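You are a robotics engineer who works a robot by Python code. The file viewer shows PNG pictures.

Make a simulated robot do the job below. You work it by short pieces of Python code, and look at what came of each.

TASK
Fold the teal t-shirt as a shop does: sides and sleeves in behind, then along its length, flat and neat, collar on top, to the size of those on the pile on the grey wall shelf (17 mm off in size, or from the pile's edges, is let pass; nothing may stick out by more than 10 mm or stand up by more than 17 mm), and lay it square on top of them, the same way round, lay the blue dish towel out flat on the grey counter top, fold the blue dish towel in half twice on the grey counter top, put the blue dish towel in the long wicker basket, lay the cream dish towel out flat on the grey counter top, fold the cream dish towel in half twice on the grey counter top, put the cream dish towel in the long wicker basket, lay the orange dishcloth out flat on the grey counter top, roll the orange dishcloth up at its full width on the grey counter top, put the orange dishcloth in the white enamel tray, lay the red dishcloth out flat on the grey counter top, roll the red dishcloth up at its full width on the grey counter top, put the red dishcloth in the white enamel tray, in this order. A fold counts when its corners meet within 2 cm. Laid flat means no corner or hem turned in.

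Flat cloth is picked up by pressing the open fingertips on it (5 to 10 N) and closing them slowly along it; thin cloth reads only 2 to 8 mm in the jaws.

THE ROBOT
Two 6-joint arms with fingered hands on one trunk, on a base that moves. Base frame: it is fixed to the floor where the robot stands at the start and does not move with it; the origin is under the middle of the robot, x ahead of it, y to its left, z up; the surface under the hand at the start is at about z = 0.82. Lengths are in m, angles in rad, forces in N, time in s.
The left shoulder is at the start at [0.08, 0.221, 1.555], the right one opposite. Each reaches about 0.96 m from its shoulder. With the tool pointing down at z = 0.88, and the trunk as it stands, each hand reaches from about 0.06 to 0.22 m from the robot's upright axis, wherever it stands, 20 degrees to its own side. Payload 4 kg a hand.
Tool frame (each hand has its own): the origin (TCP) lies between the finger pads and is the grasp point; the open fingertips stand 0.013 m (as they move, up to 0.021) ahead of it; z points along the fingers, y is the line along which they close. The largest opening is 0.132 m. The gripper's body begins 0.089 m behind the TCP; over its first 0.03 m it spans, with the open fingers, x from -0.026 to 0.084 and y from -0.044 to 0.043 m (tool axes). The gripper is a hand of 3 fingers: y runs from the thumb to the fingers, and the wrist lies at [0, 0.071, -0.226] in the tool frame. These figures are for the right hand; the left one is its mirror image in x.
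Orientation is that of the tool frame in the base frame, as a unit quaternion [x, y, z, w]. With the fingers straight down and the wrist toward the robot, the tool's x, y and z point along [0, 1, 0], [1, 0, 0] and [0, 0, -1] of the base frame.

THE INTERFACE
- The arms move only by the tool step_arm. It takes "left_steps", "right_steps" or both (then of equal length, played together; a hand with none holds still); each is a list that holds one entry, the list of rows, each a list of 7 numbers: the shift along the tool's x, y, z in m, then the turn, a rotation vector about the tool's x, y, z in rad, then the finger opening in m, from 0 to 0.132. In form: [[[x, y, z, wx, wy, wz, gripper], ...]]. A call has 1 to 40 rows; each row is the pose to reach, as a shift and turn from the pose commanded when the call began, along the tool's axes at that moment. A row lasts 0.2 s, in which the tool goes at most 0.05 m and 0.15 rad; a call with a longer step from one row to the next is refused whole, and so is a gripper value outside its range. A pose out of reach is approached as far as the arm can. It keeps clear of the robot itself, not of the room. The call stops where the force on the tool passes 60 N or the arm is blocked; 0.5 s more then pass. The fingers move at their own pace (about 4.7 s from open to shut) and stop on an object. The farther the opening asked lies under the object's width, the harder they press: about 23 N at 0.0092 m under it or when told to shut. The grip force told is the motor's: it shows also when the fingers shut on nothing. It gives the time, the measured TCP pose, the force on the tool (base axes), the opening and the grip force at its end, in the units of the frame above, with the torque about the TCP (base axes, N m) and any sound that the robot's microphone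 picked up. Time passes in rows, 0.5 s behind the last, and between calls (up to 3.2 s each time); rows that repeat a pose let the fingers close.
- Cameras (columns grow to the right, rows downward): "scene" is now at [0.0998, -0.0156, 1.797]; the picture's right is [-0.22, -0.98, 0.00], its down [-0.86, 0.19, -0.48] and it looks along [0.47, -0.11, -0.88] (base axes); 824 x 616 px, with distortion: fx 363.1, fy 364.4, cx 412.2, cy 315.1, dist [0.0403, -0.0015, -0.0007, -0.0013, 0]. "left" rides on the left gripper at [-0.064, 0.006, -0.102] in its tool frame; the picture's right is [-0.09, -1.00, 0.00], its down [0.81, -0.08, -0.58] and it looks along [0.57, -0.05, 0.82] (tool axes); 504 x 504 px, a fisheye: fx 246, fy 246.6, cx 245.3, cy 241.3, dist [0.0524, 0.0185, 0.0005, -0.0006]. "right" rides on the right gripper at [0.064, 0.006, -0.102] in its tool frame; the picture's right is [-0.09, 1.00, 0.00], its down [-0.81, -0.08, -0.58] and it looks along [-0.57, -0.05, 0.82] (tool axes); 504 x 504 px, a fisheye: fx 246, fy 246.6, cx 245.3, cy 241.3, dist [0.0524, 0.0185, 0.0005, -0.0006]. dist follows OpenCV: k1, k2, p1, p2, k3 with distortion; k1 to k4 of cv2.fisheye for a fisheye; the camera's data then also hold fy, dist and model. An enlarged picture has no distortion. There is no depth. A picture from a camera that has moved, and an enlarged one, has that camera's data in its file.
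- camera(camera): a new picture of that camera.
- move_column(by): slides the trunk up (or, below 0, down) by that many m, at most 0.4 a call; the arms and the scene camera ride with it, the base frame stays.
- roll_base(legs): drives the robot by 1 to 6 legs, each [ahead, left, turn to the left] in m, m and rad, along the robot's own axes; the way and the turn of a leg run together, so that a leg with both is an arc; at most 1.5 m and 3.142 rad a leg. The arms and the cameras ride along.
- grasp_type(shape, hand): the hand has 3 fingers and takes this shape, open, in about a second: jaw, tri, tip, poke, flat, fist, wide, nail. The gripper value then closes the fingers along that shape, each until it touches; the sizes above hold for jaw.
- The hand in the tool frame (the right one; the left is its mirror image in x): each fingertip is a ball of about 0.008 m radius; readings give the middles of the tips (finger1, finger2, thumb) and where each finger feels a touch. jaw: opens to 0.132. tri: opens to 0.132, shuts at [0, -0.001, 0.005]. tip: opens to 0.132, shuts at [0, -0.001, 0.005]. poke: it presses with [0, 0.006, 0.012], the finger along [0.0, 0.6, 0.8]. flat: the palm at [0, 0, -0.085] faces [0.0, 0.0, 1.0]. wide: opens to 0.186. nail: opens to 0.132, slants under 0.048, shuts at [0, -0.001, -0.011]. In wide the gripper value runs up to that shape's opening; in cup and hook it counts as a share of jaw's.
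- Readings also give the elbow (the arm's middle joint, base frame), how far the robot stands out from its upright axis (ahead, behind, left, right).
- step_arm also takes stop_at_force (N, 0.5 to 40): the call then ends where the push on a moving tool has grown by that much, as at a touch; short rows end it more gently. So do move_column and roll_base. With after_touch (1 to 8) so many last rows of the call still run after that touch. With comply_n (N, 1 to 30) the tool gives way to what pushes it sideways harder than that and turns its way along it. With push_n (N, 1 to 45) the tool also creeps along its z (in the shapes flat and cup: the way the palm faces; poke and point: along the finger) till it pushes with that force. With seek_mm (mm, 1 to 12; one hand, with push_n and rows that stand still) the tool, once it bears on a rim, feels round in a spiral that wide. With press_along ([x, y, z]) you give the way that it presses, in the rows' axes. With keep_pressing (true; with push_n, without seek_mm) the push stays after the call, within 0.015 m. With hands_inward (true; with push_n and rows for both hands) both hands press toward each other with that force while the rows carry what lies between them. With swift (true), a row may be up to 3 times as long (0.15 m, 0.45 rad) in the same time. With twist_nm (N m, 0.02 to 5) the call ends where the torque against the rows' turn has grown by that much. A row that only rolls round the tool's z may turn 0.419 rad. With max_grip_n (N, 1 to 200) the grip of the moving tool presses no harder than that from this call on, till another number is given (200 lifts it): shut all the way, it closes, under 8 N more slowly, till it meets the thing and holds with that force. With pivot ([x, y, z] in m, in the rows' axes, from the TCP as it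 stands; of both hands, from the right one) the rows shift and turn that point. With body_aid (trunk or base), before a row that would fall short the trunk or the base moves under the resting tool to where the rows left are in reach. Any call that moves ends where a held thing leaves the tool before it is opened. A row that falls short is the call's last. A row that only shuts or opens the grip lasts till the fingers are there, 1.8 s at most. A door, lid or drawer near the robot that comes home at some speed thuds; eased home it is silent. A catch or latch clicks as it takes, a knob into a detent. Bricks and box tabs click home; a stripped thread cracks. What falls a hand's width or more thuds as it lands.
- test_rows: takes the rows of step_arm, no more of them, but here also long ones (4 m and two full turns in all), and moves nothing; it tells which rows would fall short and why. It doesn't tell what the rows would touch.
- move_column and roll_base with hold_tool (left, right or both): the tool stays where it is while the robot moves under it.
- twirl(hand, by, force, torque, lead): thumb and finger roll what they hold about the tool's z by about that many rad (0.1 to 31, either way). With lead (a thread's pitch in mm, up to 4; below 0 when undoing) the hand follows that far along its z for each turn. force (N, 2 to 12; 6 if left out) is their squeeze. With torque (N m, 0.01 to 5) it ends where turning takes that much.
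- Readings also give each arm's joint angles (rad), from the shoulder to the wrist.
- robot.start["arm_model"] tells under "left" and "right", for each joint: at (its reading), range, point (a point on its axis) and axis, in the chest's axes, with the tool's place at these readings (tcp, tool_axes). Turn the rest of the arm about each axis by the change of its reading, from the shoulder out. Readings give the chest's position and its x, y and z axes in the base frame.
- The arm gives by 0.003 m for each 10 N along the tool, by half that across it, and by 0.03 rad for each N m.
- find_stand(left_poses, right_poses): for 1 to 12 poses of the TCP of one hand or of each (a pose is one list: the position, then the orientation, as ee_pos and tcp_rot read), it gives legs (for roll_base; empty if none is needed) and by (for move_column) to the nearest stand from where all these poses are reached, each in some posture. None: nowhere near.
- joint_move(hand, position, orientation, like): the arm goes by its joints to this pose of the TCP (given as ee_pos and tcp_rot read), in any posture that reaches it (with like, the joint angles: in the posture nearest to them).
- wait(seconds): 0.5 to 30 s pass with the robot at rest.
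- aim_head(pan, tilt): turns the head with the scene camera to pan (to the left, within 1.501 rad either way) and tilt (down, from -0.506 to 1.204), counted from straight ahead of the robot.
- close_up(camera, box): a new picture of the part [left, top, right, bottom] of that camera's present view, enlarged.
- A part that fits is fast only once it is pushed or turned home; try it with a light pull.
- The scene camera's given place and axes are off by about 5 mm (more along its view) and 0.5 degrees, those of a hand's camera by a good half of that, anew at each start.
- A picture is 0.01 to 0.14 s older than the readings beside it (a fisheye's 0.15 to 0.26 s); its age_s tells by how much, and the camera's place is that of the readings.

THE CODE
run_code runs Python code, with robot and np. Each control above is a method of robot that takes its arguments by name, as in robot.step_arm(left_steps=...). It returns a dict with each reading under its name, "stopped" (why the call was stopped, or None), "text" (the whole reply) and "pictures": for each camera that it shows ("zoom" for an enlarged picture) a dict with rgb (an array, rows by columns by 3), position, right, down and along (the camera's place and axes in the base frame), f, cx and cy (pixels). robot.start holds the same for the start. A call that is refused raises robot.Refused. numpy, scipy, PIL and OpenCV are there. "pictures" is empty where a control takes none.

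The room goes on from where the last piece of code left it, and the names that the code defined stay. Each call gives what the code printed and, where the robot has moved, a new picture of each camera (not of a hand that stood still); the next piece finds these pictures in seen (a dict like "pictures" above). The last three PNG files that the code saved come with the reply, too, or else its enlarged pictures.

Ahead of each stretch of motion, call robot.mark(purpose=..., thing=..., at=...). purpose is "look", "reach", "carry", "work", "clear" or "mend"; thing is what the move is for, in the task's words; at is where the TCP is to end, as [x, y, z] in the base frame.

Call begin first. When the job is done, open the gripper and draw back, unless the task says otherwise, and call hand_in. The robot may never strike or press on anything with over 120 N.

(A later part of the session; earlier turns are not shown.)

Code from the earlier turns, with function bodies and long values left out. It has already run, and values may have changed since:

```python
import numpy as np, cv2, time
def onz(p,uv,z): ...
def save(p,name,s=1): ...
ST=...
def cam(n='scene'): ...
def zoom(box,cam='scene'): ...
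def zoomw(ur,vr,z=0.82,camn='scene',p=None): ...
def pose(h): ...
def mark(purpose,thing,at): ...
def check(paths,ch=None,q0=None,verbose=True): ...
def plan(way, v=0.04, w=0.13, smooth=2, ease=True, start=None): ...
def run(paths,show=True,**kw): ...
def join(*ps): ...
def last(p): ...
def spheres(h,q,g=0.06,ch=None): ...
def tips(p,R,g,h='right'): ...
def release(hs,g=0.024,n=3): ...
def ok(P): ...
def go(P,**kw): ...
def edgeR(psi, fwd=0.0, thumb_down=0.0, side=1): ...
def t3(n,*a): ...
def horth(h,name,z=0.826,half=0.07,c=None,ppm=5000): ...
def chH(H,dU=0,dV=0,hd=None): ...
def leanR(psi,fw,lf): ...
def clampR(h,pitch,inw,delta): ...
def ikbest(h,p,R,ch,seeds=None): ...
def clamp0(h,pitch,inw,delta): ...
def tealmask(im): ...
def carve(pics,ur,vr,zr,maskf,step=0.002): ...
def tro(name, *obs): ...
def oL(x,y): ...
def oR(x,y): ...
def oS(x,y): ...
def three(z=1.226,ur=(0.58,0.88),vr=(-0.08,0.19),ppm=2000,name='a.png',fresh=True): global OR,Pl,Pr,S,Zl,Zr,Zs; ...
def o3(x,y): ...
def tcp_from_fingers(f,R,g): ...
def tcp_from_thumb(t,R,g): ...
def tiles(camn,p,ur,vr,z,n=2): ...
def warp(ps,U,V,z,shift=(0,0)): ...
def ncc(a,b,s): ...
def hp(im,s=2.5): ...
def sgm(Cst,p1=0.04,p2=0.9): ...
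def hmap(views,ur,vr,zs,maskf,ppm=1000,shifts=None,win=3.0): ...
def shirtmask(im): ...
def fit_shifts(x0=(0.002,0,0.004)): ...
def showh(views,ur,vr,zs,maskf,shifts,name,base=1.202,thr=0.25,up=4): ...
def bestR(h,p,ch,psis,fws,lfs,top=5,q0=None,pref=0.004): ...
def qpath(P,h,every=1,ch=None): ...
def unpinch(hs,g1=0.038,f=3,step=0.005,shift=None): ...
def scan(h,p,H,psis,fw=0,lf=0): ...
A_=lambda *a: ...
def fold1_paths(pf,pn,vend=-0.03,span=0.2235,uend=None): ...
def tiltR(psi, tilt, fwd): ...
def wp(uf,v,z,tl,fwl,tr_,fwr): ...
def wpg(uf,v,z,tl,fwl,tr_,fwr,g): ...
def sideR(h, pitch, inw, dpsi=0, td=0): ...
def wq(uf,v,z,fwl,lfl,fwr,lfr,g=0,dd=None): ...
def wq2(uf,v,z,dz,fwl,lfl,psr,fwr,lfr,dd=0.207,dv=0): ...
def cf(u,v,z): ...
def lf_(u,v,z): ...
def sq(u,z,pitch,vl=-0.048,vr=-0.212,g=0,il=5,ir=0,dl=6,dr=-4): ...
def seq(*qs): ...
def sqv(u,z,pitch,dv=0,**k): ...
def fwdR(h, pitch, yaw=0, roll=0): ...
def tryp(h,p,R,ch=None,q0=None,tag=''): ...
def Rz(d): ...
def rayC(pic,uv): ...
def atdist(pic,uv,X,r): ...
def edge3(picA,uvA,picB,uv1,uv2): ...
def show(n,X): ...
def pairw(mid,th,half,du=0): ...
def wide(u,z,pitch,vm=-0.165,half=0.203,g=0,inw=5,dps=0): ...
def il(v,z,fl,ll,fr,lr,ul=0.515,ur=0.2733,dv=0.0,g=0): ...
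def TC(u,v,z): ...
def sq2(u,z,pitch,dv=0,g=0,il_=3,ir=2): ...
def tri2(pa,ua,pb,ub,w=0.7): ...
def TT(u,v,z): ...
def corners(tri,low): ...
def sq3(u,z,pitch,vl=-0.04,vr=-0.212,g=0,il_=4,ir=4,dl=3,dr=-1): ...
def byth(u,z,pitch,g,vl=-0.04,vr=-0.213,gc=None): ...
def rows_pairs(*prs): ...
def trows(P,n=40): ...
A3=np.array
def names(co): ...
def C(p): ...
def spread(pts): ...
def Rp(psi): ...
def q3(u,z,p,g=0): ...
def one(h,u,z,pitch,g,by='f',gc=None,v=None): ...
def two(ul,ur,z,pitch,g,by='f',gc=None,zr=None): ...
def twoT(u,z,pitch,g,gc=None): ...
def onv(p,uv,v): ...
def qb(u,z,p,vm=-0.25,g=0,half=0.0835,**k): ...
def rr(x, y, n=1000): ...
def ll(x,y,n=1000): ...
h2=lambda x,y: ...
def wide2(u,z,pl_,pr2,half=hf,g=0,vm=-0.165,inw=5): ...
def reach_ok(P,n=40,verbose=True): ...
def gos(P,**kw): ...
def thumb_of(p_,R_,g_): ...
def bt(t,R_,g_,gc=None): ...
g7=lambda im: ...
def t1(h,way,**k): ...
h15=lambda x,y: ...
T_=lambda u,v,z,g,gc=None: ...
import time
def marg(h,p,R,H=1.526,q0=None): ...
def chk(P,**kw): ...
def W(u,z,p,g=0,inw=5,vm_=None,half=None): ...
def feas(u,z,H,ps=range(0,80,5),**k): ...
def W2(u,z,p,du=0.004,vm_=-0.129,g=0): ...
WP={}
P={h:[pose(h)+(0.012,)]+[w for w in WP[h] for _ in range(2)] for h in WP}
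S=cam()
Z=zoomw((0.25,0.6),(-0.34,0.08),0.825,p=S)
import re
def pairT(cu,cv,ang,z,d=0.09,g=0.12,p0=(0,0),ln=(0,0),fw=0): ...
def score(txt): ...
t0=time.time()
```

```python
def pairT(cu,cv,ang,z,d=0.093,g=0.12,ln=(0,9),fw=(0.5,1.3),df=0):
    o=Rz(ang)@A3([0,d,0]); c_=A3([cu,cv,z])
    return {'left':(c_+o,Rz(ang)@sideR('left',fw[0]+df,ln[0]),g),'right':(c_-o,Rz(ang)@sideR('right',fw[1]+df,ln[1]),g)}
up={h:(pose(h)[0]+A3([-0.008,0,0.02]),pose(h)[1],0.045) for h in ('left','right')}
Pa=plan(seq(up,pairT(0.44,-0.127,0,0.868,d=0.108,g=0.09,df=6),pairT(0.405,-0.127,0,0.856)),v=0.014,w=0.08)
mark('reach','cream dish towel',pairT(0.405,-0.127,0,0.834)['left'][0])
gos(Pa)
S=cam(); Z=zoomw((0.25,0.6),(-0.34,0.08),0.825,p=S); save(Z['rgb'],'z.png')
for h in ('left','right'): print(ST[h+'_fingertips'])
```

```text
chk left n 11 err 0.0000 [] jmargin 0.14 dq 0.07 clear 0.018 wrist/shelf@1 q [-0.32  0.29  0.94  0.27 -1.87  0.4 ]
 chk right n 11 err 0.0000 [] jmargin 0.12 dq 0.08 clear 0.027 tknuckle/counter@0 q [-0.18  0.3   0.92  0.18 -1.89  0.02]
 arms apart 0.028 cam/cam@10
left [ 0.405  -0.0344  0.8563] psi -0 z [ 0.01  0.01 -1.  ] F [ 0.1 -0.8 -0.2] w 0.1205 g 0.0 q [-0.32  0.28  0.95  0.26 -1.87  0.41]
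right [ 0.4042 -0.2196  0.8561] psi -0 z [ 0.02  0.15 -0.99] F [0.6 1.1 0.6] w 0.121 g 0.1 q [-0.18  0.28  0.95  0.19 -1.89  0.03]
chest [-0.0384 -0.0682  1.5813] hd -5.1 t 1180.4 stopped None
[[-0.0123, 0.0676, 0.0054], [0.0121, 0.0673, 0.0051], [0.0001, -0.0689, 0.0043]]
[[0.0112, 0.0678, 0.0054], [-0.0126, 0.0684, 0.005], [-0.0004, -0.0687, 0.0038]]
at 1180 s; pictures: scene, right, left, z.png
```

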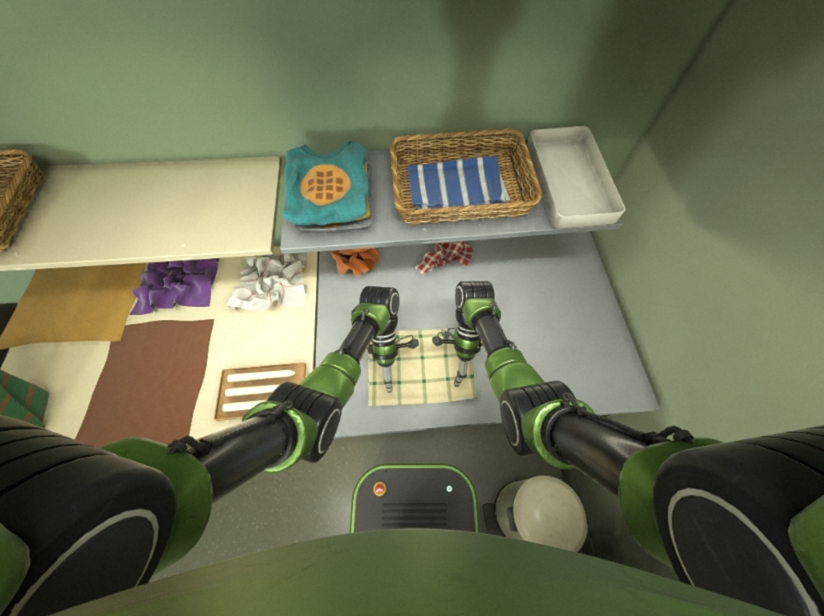

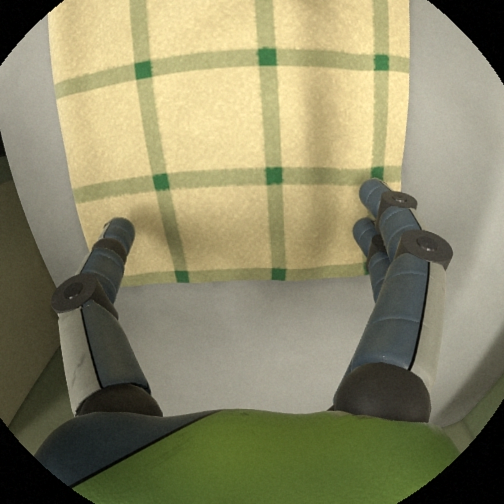

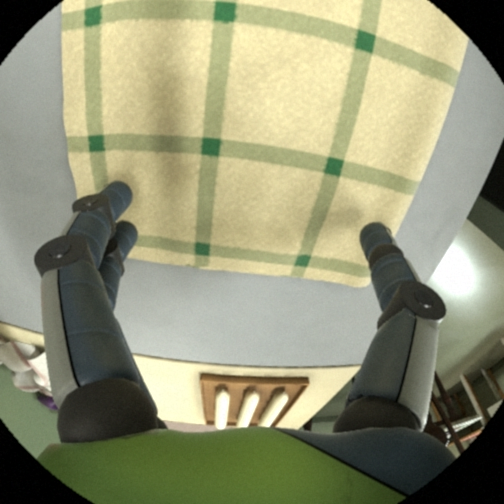

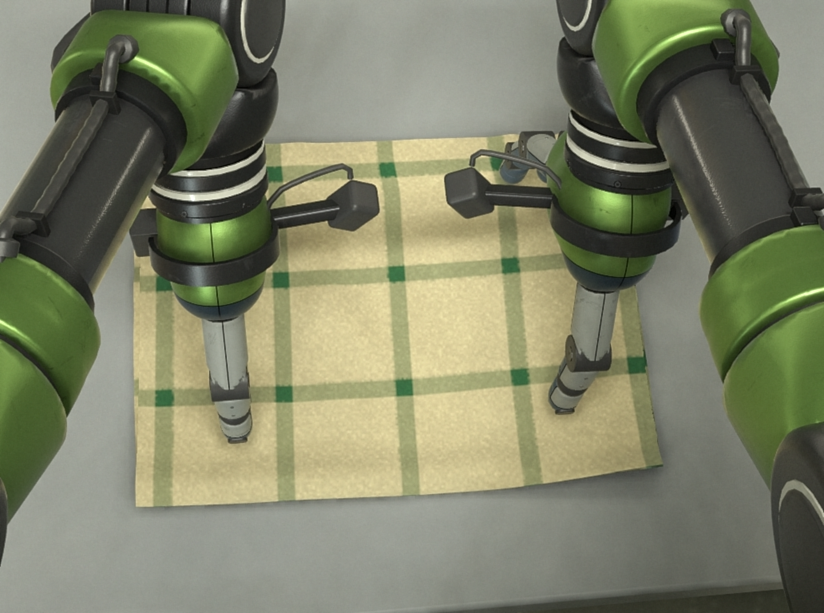

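```python
Pd=plan(seq(pairT(0.405,-0.127,0,0.8355)),v=0.008)
run(Pd)
st={h:pose(h)+(0.12,) for h in ('left','right')}
Pb=plan(seq(*[pairT(0.405-0.054*s**1.5,-0.127+0.047*s,-89*s,0.8355) for s in np.linspace(0.125,1,8)]),v=0.011,w=0.06)
Pb={h:[Pb[h][0]]*5+Pb[h] for h in Pb}
print(len(Pb['left'])); check(Pb); print(reach_ok(Pb))
```

```text
left [ 0.405  -0.0341  0.8355] psi -0 z [ 0.01 -0.   -1.  ] F [ 0.2 -1.2 -0.2] w 0.1205 g 0.1 q [-0.32  0.32  0.83  0.26 -1.79  0.38]
right [ 0.4048 -0.2199  0.8361] psi -0 z [ 0.02  0.16 -0.99] F [1.1 0.7 2.1] w 0.121 g 0.1 q [-0.18  0.33  0.82  0.18 -1.81  0.02]
chest [-0.0383 -0.0683  1.5813] hd -5.1 t 1181.8 stopped None
33
 chk left n 33 err 1.3073 [28, 29, 30, 31, 32] jmargin 0.00 dq 3.52 clear 0.031 tknuckle/counter@0 q [-0.67  2.16  0.03 -1.66 -1.98  3.  ]
 chk right n 33 err 0.0000 [] jmargin 0.20 dq 0.10 clear 0.029 tknuckle/counter@32 q [-0.71 -0.25  1.49  0.66 -0.82  1.75]
 arms apart 0.027 cam/cam@23
True
at 1182 s; pictures: scene, right, left
```

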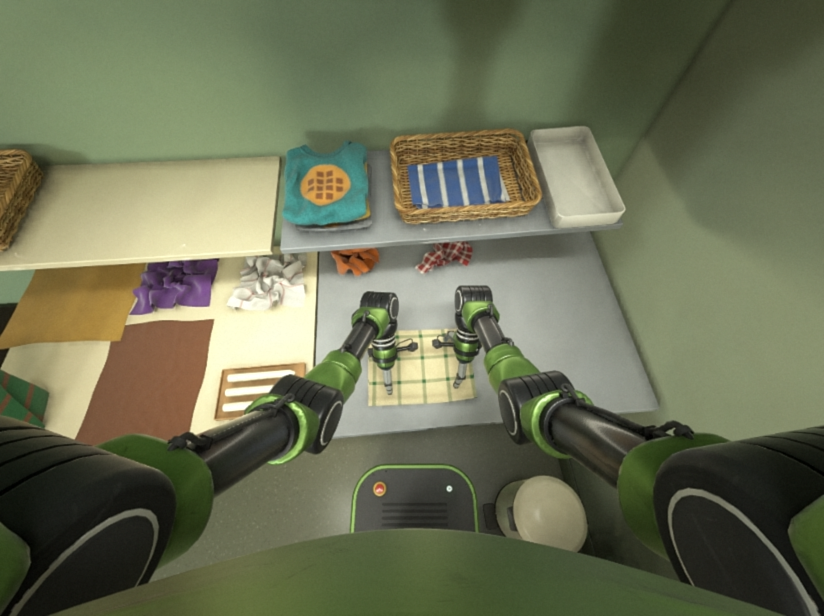

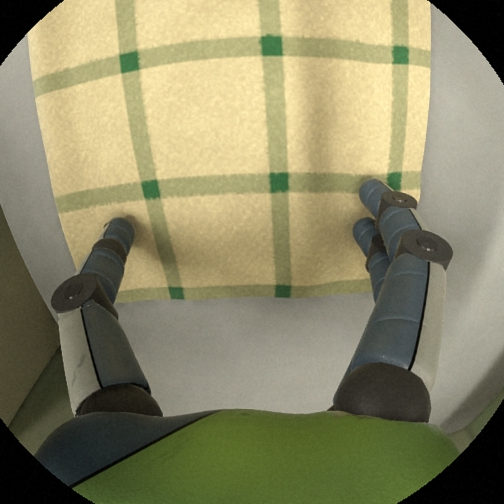

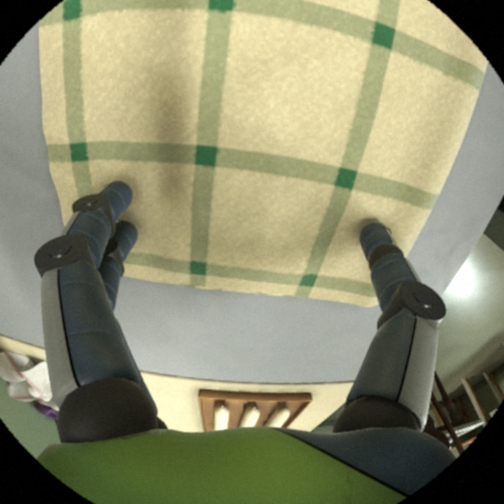

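```python
for dv in (0.065,0.08):
    Pb=plan(seq(*[pairT(0.405-0.054*s**1.2,-0.127+dv*s,-89*s,0.831) for s in np.linspace(0.125,1,8)]),v=0.011,w=0.06)
    print(chk(Pb))
```

```text
chk left n 28 err 0.0000 [] jmargin 0.23 dq 0.06 clear 0.026 tknuckle/counter@18 q [-0.53  0.45  0.6  -0.54 -1.51 -0.78]
 chk right n 28 err 0.0000 [] jmargin 0.21 dq 0.10 clear 0.025 tknuckle/counter@27 q [-0.76 -0.22  1.45  0.64 -0.78  1.8 ]
 arms apart 0.027 cam/cam@8

 chk left n 28 err 0.0000 [] jmargin 0.23 dq 0.06 clear 0.026 tknuckle/counter@17 q [-0.5   0.41  0.67 -0.55 -1.53 -0.81]
 chk right n 28 err 0.0000 [] jmargin 0.21 dq 0.10 clear 0.025 tknuckle/counter@27 q [-0.81 -0.2   1.42  0.62 -0.76  1.85]
 arms apart 0.027 cam/cam@8
at 1182 s; pictures: none, as the robot has not moved
```

```python
Pb=plan(seq(*[pairT(0.405-0.054*s**1.2,-0.127+0.065*s,-89*s,0.8355) for s in np.linspace(0.125,1,8)]),v=0.011,w=0.06)
st={h:pairT(0.405,-0.127,0,0.8355)[h] for h in Pb}
Pb={h:[st[h]]*5+Pb[h] for h in Pb}
mark('work','cream dish towel',Pb['left'][-1][0])
if reach_ok(Pb): run(Pb,push_n=3)
S=cam(); Z=zoomw((0.18,0.55),(-0.25,0.12),0.825,p=S); save(Z['rgb'],'z.png')
```

```text
left [ 0.4435 -0.06    0.8344] psi -89 z [-0.01 -0.01 -1.  ] F [-0.5 -0.3  2.8] w 0.1197 g 0.1 q [-0.52  0.43  0.65 -0.54 -1.54 -0.79]
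right [ 0.2575 -0.0631  0.8352] psi -89 z [ 0.16 -0.01 -0.99] F [-0.2  0.9  6.7] w 0.1187 g 3.8 q [-0.77 -0.23  1.47  0.64 -0.79  1.81]
chest [-0.0405 -0.0682  1.5813] hd -5.1 t 1189.0 stopped None
at 1190 s; pictures: scene, right, left, z.png
```

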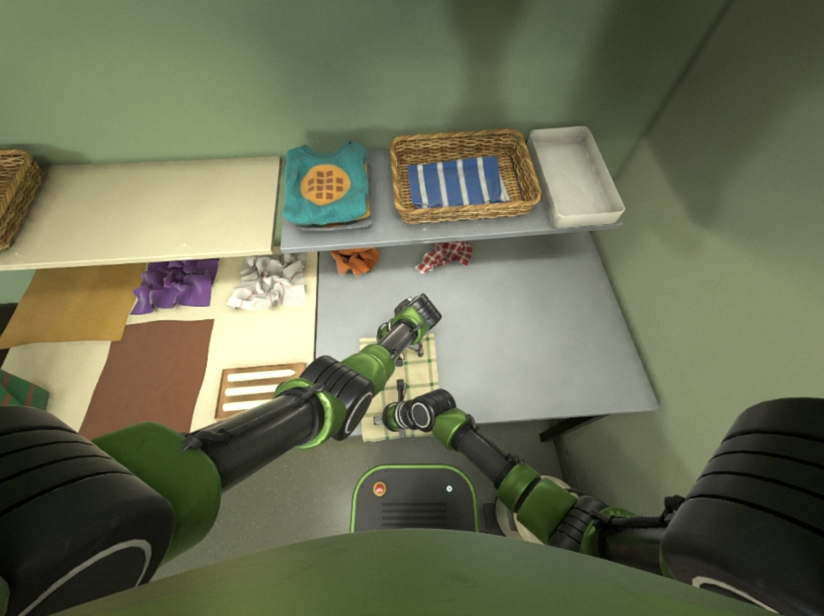

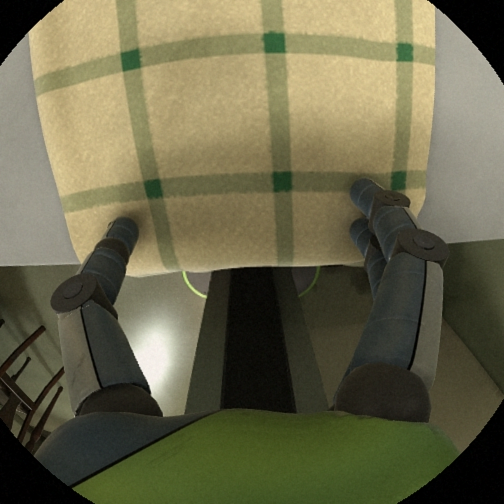

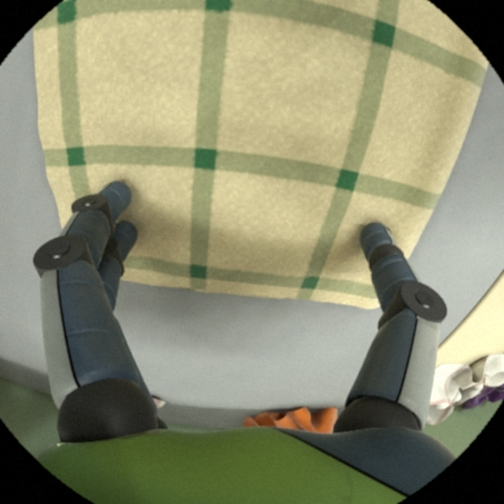

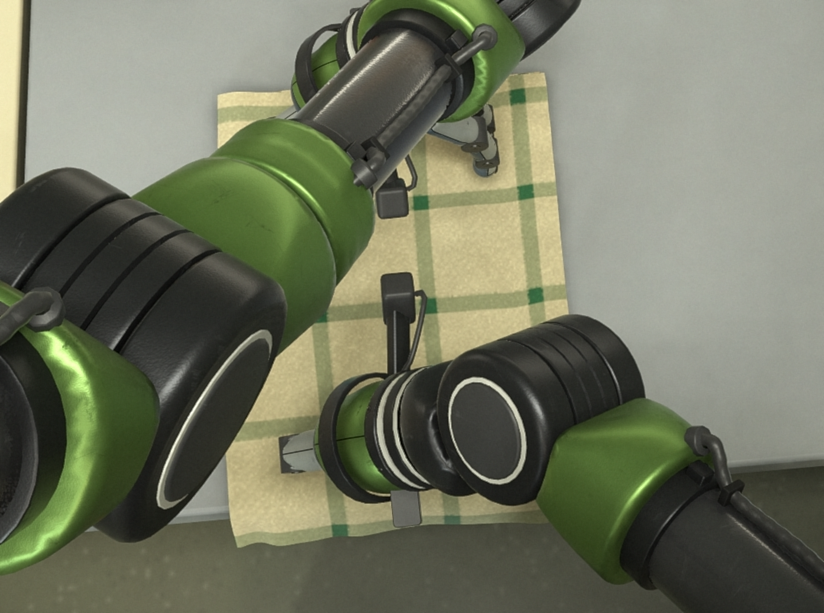

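```python
VL,VR=0.023,-0.148
def oh(u,z,pitch,g,gc=None,by='t'): return {h:one(h,u,z,pitch,g,by=by,gc=gc,v=(VL if h=='left' else VR)) for h in ('left','right')}
up={h:(pose(h)[0]+A3([0,0,0.028]),pose(h)[1],0.115) for h in ('left','right')}
m1={'left':(A3([0.385,0.005,0.895]),Rz(-55)@sideR('left',15,3),0.095),'right':(A3([0.245,-0.115,0.89]),Rz(-55)@sideR('right',18,6),0.095)}
m2={'left':(A3([0.28,0.035,0.90]),Rz(-18)@sideR('left',40,4),0.075),'right':(A3([0.215,-0.15,0.89]),Rz(-18)@sideR('right',42,5),0.075)}
Pa=plan(seq(up,m1,m2,oh(0.172,0.812,60,0.065)),v=0.022,w=0.11)
mark('reach','cream dish towel',oh(0.212,0.823,60,0)['left'][0])
gos(Pa)
S=cam(); Z=zoomw((0.15,0.55),(-0.25,0.12),0.825,p=S); save(Z['rgb'],'z.png')
```

```text
chk left n 21 err 0.0000 [] jmargin 0.14 dq 0.55 clear 0.036 tknuckle/counter@0 q [-1.73 -0.55  1.54 -0.42 -1.03  2.02]
 chk right n 21 err 0.0001 [] jmargin 0.31 dq 0.10 clear 0.036 tknuckle/counter@0 q [-1.56 -0.48  1.52 -0.41 -0.99  1.63]
 arms apart 0.013 cam/cam@20
left [0.1897 0.0252 0.847 ] psi 6 z [ 0.87 -0.07 -0.49] F [-0.4 -0.6  0.1] w 0.065 g 0.0 q [-1.76 -0.54  1.52 -0.43 -1.04  2.06]
right [ 0.1889 -0.1482  0.8482] psi 3 z [ 0.86  0.07 -0.5 ] F [-0.2  0.2 -0.7] w 0.0653 g 0.0 q [-1.57 -0.48  1.51 -0.4  -1.    1.62]
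chest [-0.0415 -0.0675  1.5813] hd -5.1 t 1195.3 stopped None
at 1195 s; pictures: scene, right, left, z.png
```

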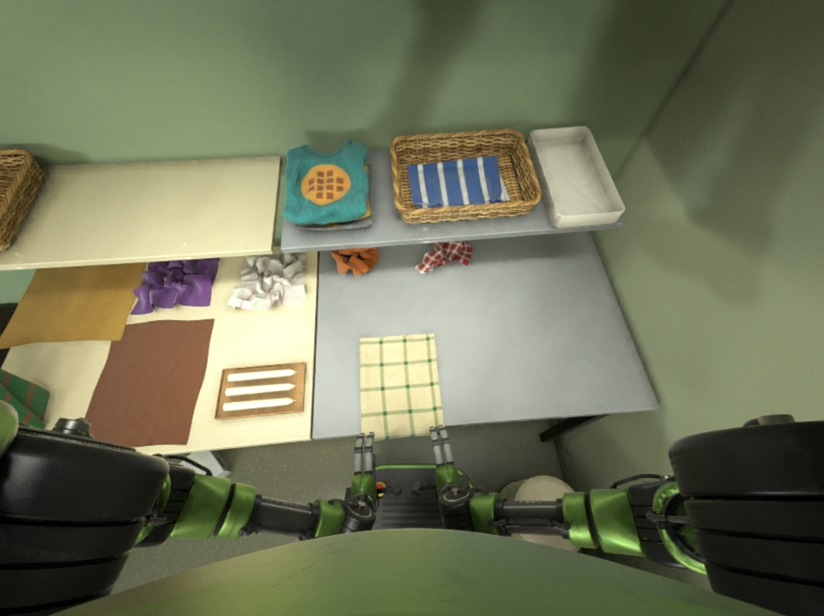

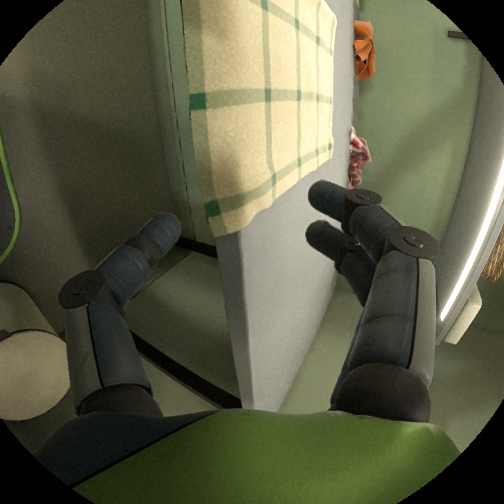

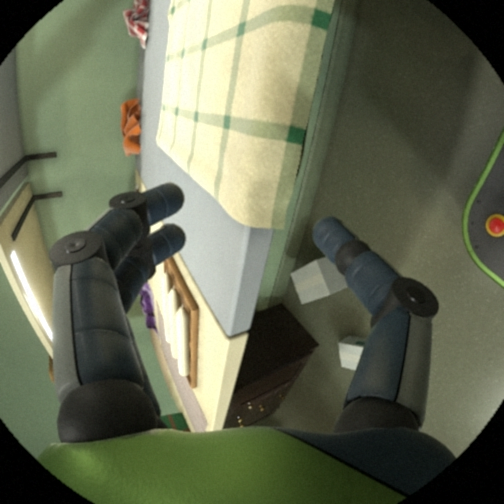

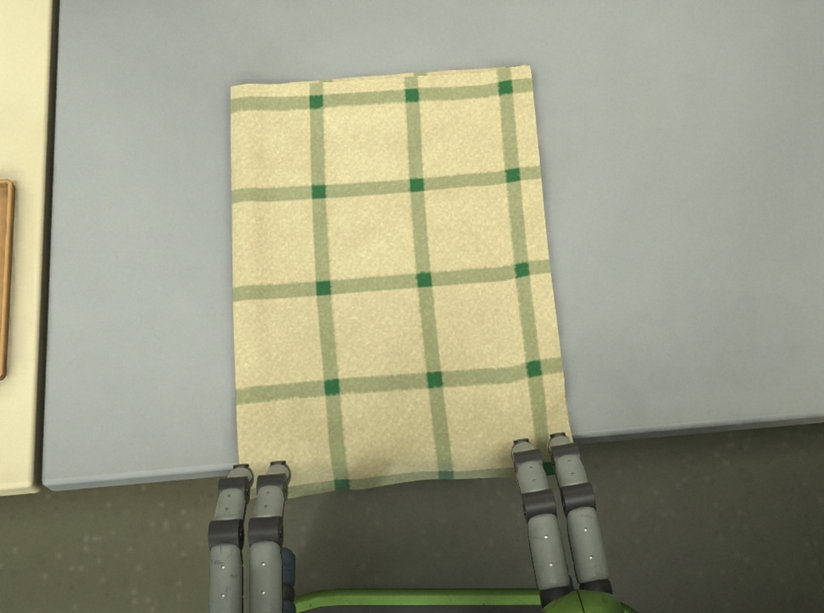

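```python
Rr=cam('right'); ZR=zoom([160,150,280,270],'right'); save(ZR['rgb'],'zr.png')
Lc=cam('left'); ZL=zoom([215,145,335,265],'left'); save(ZL['rgb'],'zl.png')
for nm,uv in [('farL',(231,85)),('farR',(530,66)),('midL',(233,293)),('midR',(551,266)),('nearL',(239,455)),('nearR',(570,430))]: print(nm,np.round(onz(Z,uv,0.825),4))
Zn=zoom([350,405,455,455]); save(Zn['rgb'],'zn.png')
```

```text
farL [0.5045 0.0432 0.825 ]
farR [ 0.5001 -0.1787  0.825 ]
midL [0.3474 0.0453 0.825 ]
midR [ 0.347  -0.1757  0.825 ]
nearL [0.2386 0.0439 0.825 ]
nearR [ 0.2352 -0.1746  0.825 ]
at 1195 s; pictures: zr.png, zl.png, zn.png
```

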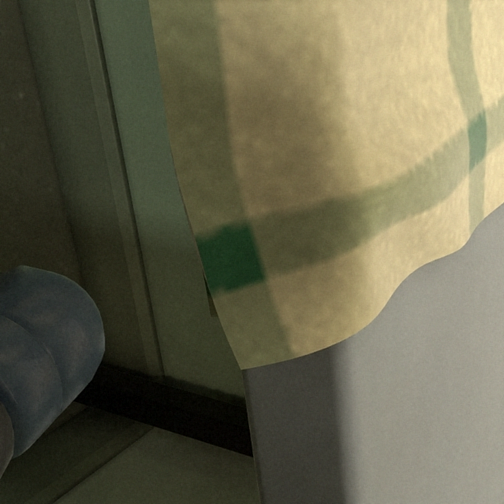

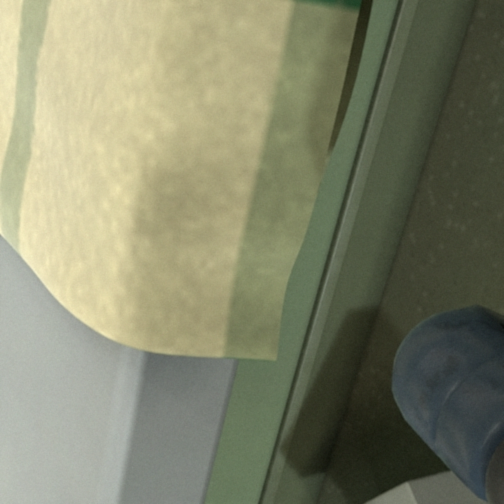

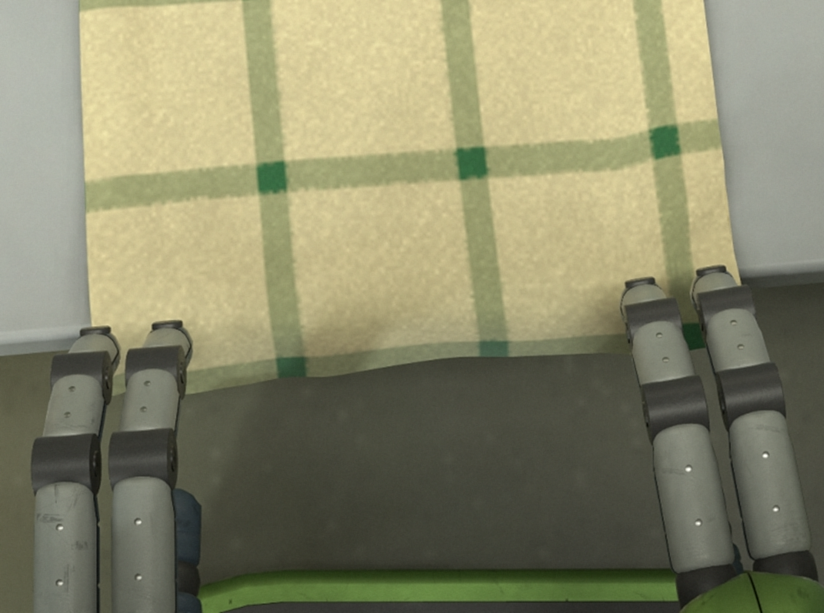

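```python
print(tri2(ZR,(231,258),Zn,(690,336)))
print(tri2(Rr,(198,100),Zn,(494,348)))
print(tri2(Lc,(297,134),Zn,(290,367)))
print(onv(ZR,(241,369),-0.171), onv(ZR,(200,262),-0.148), onv(ZR,(212,315),-0.15))
print(onv(ZL,(276,360),0.046), onv(ZL,(300,245),0.025))
print(onv(ZR,(400,290),-0.172),onv(ZR,(345,345),-0.172),onv(ZL,(135,350),0.046))
```

```text
(array([ 0.2158, -0.1569,  0.805 ]), np.float64(0.0016279466362002486))
(array([ 0.2173, -0.0875,  0.8031]), np.float64(0.004481749025292731))
(array([ 0.2177, -0.0202,  0.8021]), np.float64(0.0005767818312771118))
[ 0.2058 -0.171   0.8125] [ 0.1978 -0.148   0.8146] [ 0.1877 -0.15    0.8244]
[0.2156 0.046  0.796 ] [0.2186 0.025  0.7945]
[ 0.2445 -0.172   0.8214] [ 0.2215 -0.172   0.8231] [0.2257 0.046  0.8202]
at 1195 s; pictures: none, as the robot has not moved
```

```python
Pa=plan(seq(oh(0.186,0.782,60,0.065),oh(0.21,0.7735,60,0.065),oh(0.2205,0.776,60,0.065)),v=0.011,w=0.1,smooth=1)
Pb=seq(oh(0.2205,0.778,60,0.065),oh(0.2192,0.783,60,0.065),oh(0.218,0.788,60,0.062),oh(0.2165,0.793,60,0.058),oh(0.214,0.798,60,0.054),oh(0.2115,0.803,60,0.05),oh(0.2095,0.808,60,0.046),oh(0.209,0.813,60,0.042),oh(0.210,0.817,60,0.038))
gos(join(Pa,Pb))
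Rr=cam('right'); ZR=zoom([150,130,330,310],'right'); save(ZR['rgb'],'zr.png')
Lc=cam('left'); ZL=zoom([170,130,350,310],'left'); save(ZL['rgb'],'zl.png')
```

```text
chk left n 17 err 0.0001 [] jmargin 0.15 dq 0.09 clear 0.032 tknuckle/counter@8 q [-1.42 -0.54  1.51 -0.43 -0.91  1.75]
 chk right n 17 err 0.0001 [] jmargin 0.33 dq 0.06 clear 0.031 tknuckle/counter@8 q [-1.33 -0.46  1.48 -0.4  -0.9   1.41]
 arms apart 0.012 cam/cam@16
left [0.2205 0.0245 0.8435] psi 5 z [ 0.86 -0.07 -0.5 ] F [-0.3 -0.7  0.1] w 0.0394 g 0.0 q [-1.44 -0.54  1.52 -0.43 -0.92  1.77]
right [ 0.2207 -0.148   0.8434] psi 2 z [ 0.87  0.07 -0.5 ] F [-0.4  1.3 -1.5] w 0.0392 g 0.0 q [-1.35 -0.46  1.48 -0.41 -0.91  1.44]
chest [-0.0416 -0.0675  1.5813] hd -5.1 t 1200.1 stopped None
at 1200 s; pictures: scene, right, left, zr.png, zl.png
```

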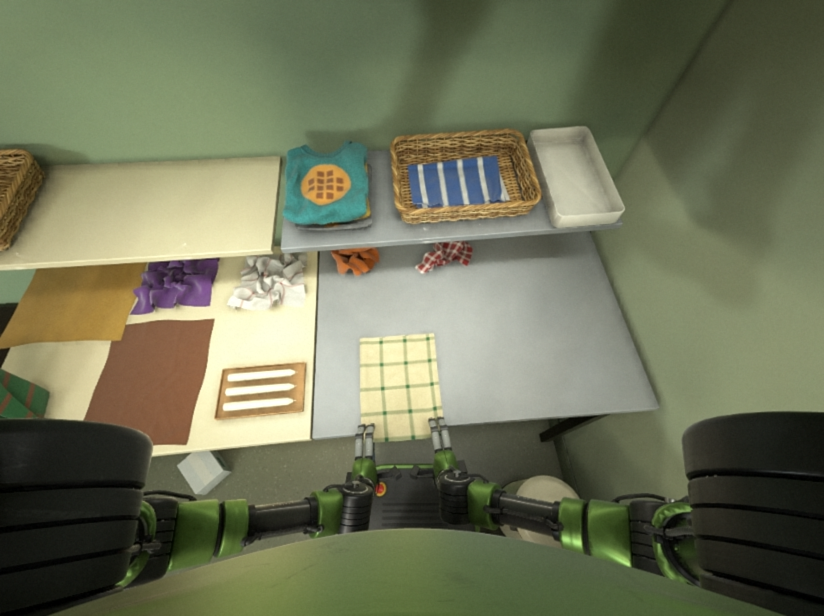

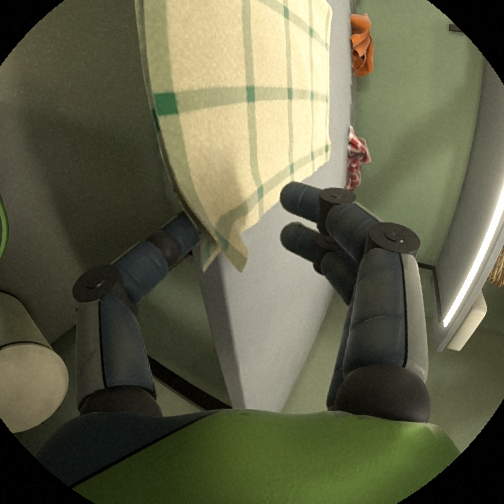

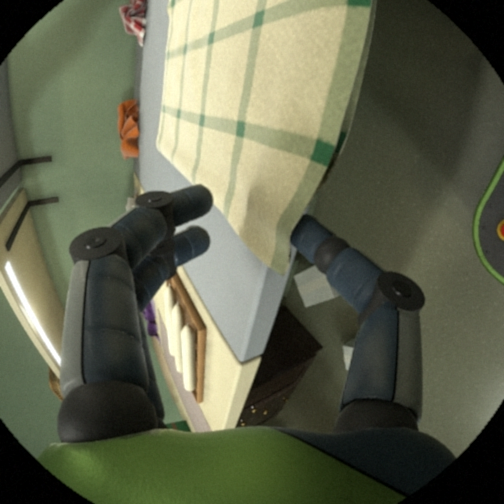

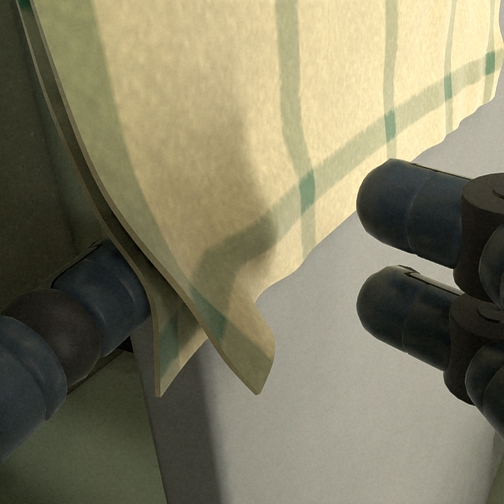

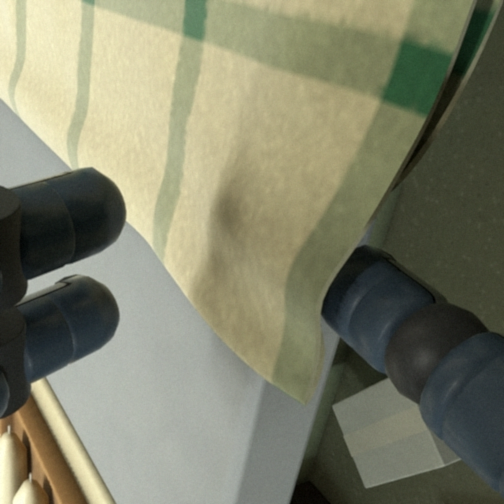

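```python
print('L',onv(ZL,(326,295),0.023),onv(ZL,(345,255),0.012),onv(ZL,(308,405),0.045), tips(*pose('left'),0.039)[2])
print('R',onv(ZR,(146,290),-0.148),onv(ZR,(165,275),-0.148),onv(ZR,(160,395),-0.17),onv(ZR,(260,393),-0.17), tips(*pose('right'),0.039)[2])
S=cam(); Zn=zoom([350,405,455,455]); save(Zn['rgb'],'zn.png')
```

```text
L [0.2089 0.023  0.8237] [0.2048 0.012  0.8262] [0.2028 0.045  0.8268] [0.2096 0.0229 0.8169]
R [ 0.2078 -0.148   0.823 ] [ 0.2142 -0.148   0.8226] [ 0.2035 -0.17    0.8252] [ 0.2127 -0.17    0.8437] [ 0.21   -0.1481  0.8167]
at 1200 s; pictures: zn.png
```

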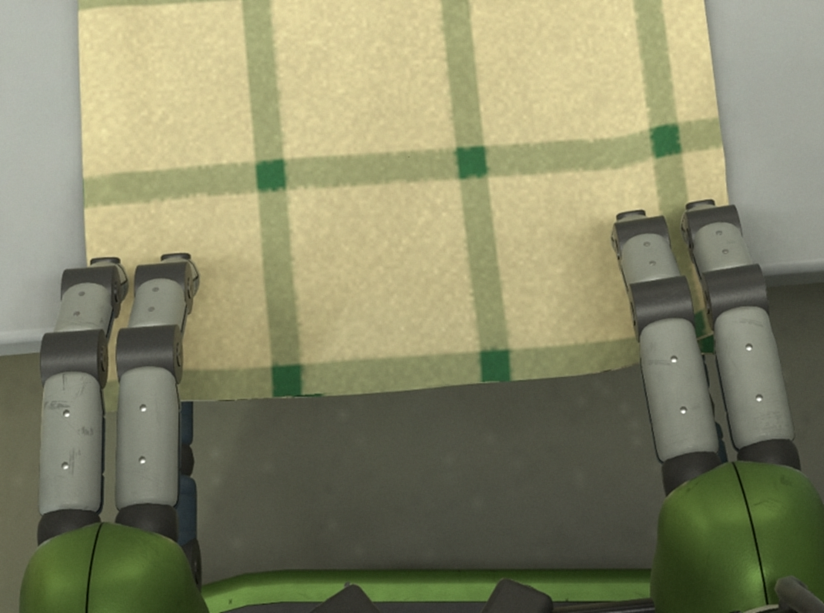

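```python
Pb=seq(oh(0.211,0.814,60,0.038),oh(0.2145,0.8125,60,0.038),oh(0.218,0.813,60,0.038),oh(0.2185,0.816,60,0.038),oh(0.2195,0.819,60,0.035),oh(0.2195,0.821,60,0.032))
gos(Pb)
Rr=cam('right'); ZR=zoom([150,130,330,310],'right'); save(ZR['rgb'],'zr.png')
Lc=cam('left'); ZL=zoom([170,130,350,310],'left'); save(ZL['rgb'],'zl.png')
```

```text
chk left n 6 err 0.0000 [] jmargin 0.46 dq 0.03 clear 0.035 tknuckle/counter@4 q [-1.34 -0.54  1.52 -0.43 -0.89  1.67]
 chk right n 6 err 0.0001 [] jmargin 0.54 dq 0.03 clear 0.035 tknuckle/counter@4 q [-1.28 -0.46  1.48 -0.39 -0.89  1.35]
 arms apart 0.012 cam/cam@5
left [0.2284 0.0244 0.8444] psi 6 z [ 0.86 -0.07 -0.5 ] F [ 0.4 -0.5  0.2] w 0.0314 g 0.0 q [-1.36 -0.54  1.52 -0.43 -0.89  1.69]
right [ 0.2285 -0.148   0.8446] psi 2 z [ 0.87  0.07 -0.5 ] F [-0.8  1.6 -0.9] w 0.0317 g 0.0 q [-1.3  -0.46  1.48 -0.4  -0.89  1.37]
chest [-0.0416 -0.0675  1.5813] hd -5.1 t 1201.8 stopped None
at 1202 s; pictures: scene, right, left, zr.png, zl.png
```

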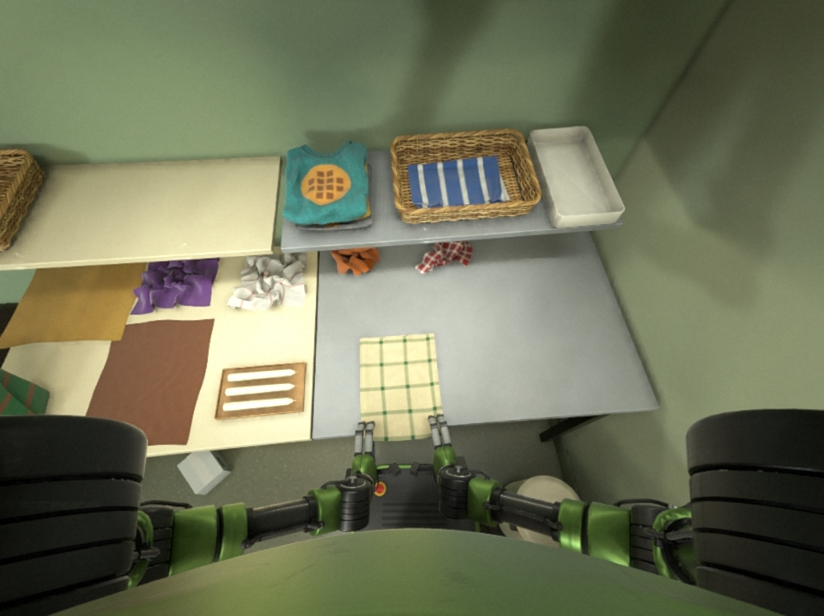

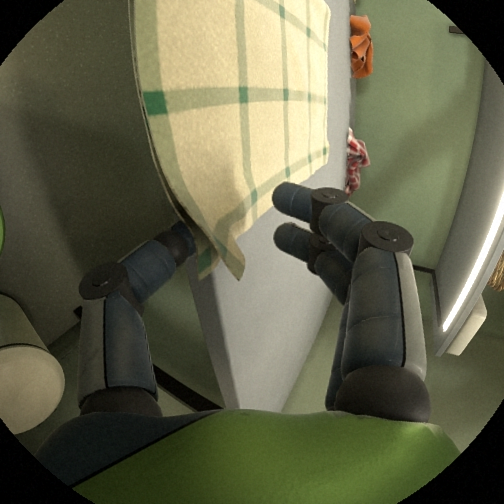

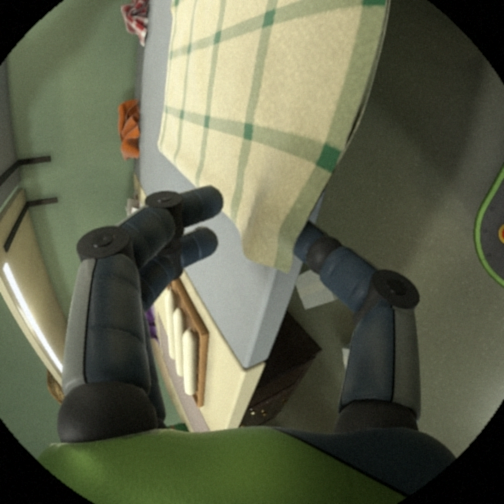

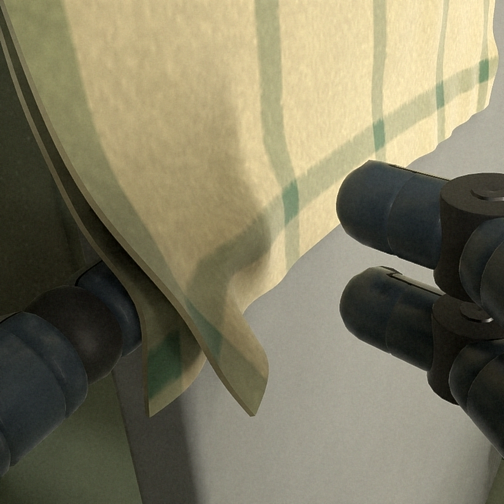

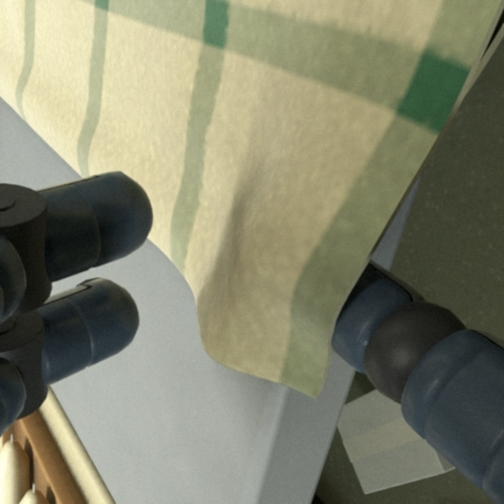

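```python
print('L',onv(ZL,(335,320),0.023),onv(ZL,(365,262),0.012), tips(*pose('left'),0.032)[2])
print('R',onv(ZR,(138,300),-0.148),onv(ZR,(165,292),-0.148),tips(*pose('right'),0.032)[2])
Pb=seq(*[oh(0.2185-0.002*i/6,0.822+0.003*i/6,60,g) for i,g in enumerate((0.027,0.022,0.017,0.012,0.008,0.004,0.0))])
Pb={h:Pb[h]+[Pb[h][-1]]*4 for h in Pb}
mark('work','cream dish towel',Pb['left'][-1][0])
gos(Pb)
Rr=cam('right'); ZR=zoom([150,130,330,310],'right'); save(ZR['rgb'],'zr.png')
Lc=cam('left'); ZL=zoom([170,130,350,310],'left'); save(ZL['rgb'],'zl.png')
```

```text
L [0.2093 0.023  0.8287] [0.2101 0.012  0.8245] [0.2192 0.0227 0.8209]
R [ 0.2117 -0.148   0.8253] [ 0.2162 -0.148   0.8282] [ 0.2196 -0.1482  0.8209]
 chk left n 11 err 0.0000 [] jmargin 0.42 dq 0.02 clear 0.037 tknuckle/counter@0 q [-1.45 -0.52  1.47 -0.44 -0.9   1.79]
 chk right n 11 err 0.0000 [] jmargin 0.52 dq 0.01 clear 0.037 tknuckle/counter@0 q [-1.35 -0.45  1.44 -0.41 -0.88  1.44]
 arms apart 0.012 cam/cam@6
left [0.218  0.0234 0.8349] psi 6 z [ 0.87 -0.07 -0.49] F [-0.4 -0.4  0.3] w 0.0046 g 8.5 q [-1.48 -0.52  1.47 -0.45 -0.92  1.82]
right [ 0.2177 -0.1473  0.8349] psi 2 z [ 0.86  0.07 -0.5 ] F [-0.9  1.4 -0.7] w 0.0048 g 9.0 q [-1.36 -0.45  1.44 -0.41 -0.89  1.46]
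chest [-0.0415 -0.0675  1.5813] hd -5.1 t 1204.4 stopped None
at 1205 s; pictures: scene, right, left, zr.png, zl.png
```

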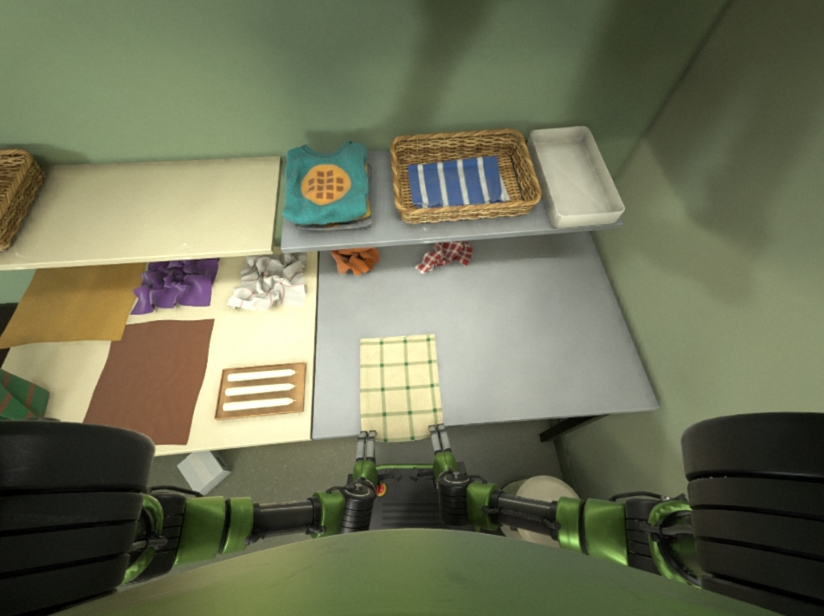

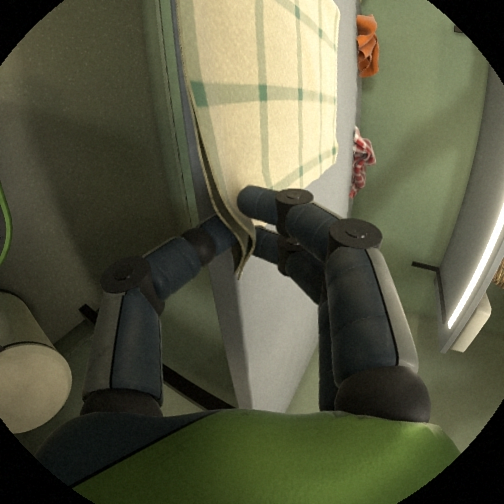

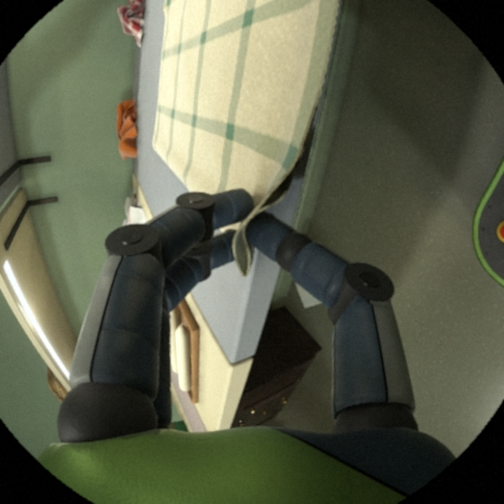

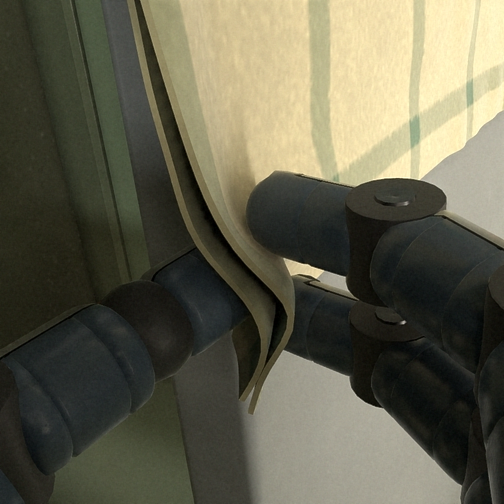

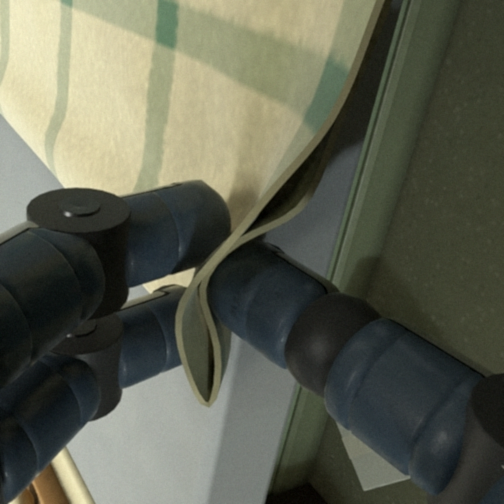

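```python
def F2(u,z,p,s=1,g=0,du=0.002):
    a=sq3(u+du*s,z,p,vl=0.0234-0.001*s,vr=-0.1473-0.004*s,g=g); b=sq3(u-du*s,z,p,vl=0.0234-0.001*s,vr=-0.1473-0.004*s,g=g)
    return {'left':a['left'],'right':b['right']}
P=plan(seq(F2(0.228,0.868,55,0),F2(0.262,0.91,46,0.2),F2(0.33,0.937,36,0.5),F2(0.40,0.918,27,0.8),F2(0.44,0.888,19),F2(0.46,0.866,14)),v=0.014,w=0.08)
mark('work','cream dish towel',F2(0.478,0.84,9)['left'][0])
gos(P)
S=cam(); Z=zoomw((0.28,0.56),(-0.22,0.09),0.825,p=S); save(Z['rgb'],'z.png')
```

```text
chk left n 25 err 0.0000 [] jmargin 0.25 dq 0.17 clear 0.038 tknuckle/counter@2 q [-0.15  0.2   1.12  0.19 -1.75  0.25]
 chk right n 25 err 0.0000 [] jmargin 0.27 dq 0.12 clear 0.038 tknuckle/counter@2 q [-0.36  0.34  0.93  0.16 -1.69  0.21]
 arms apart 0.010 cam/cam@0
left [0.4622 0.0234 0.865 ] psi 3 z [ 0.24 -0.07 -0.97] F [ 0.1 -2.1 -0.2] w 0.0046 g 9.0 q [-0.15  0.19  1.14  0.2  -1.75  0.25]
right [ 0.4579 -0.1514  0.866 ] psi 1 z [ 0.24  0.07 -0.97] F [0.5 2.  0.2] w 0.0045 g 9.1 q [-0.37  0.32  0.96  0.16 -1.7   0.22]
chest [-0.0389 -0.0676  1.5813] hd -5.1 t 1210.1 stopped None
at 1211 s; pictures: scene, right, left, z.png
```

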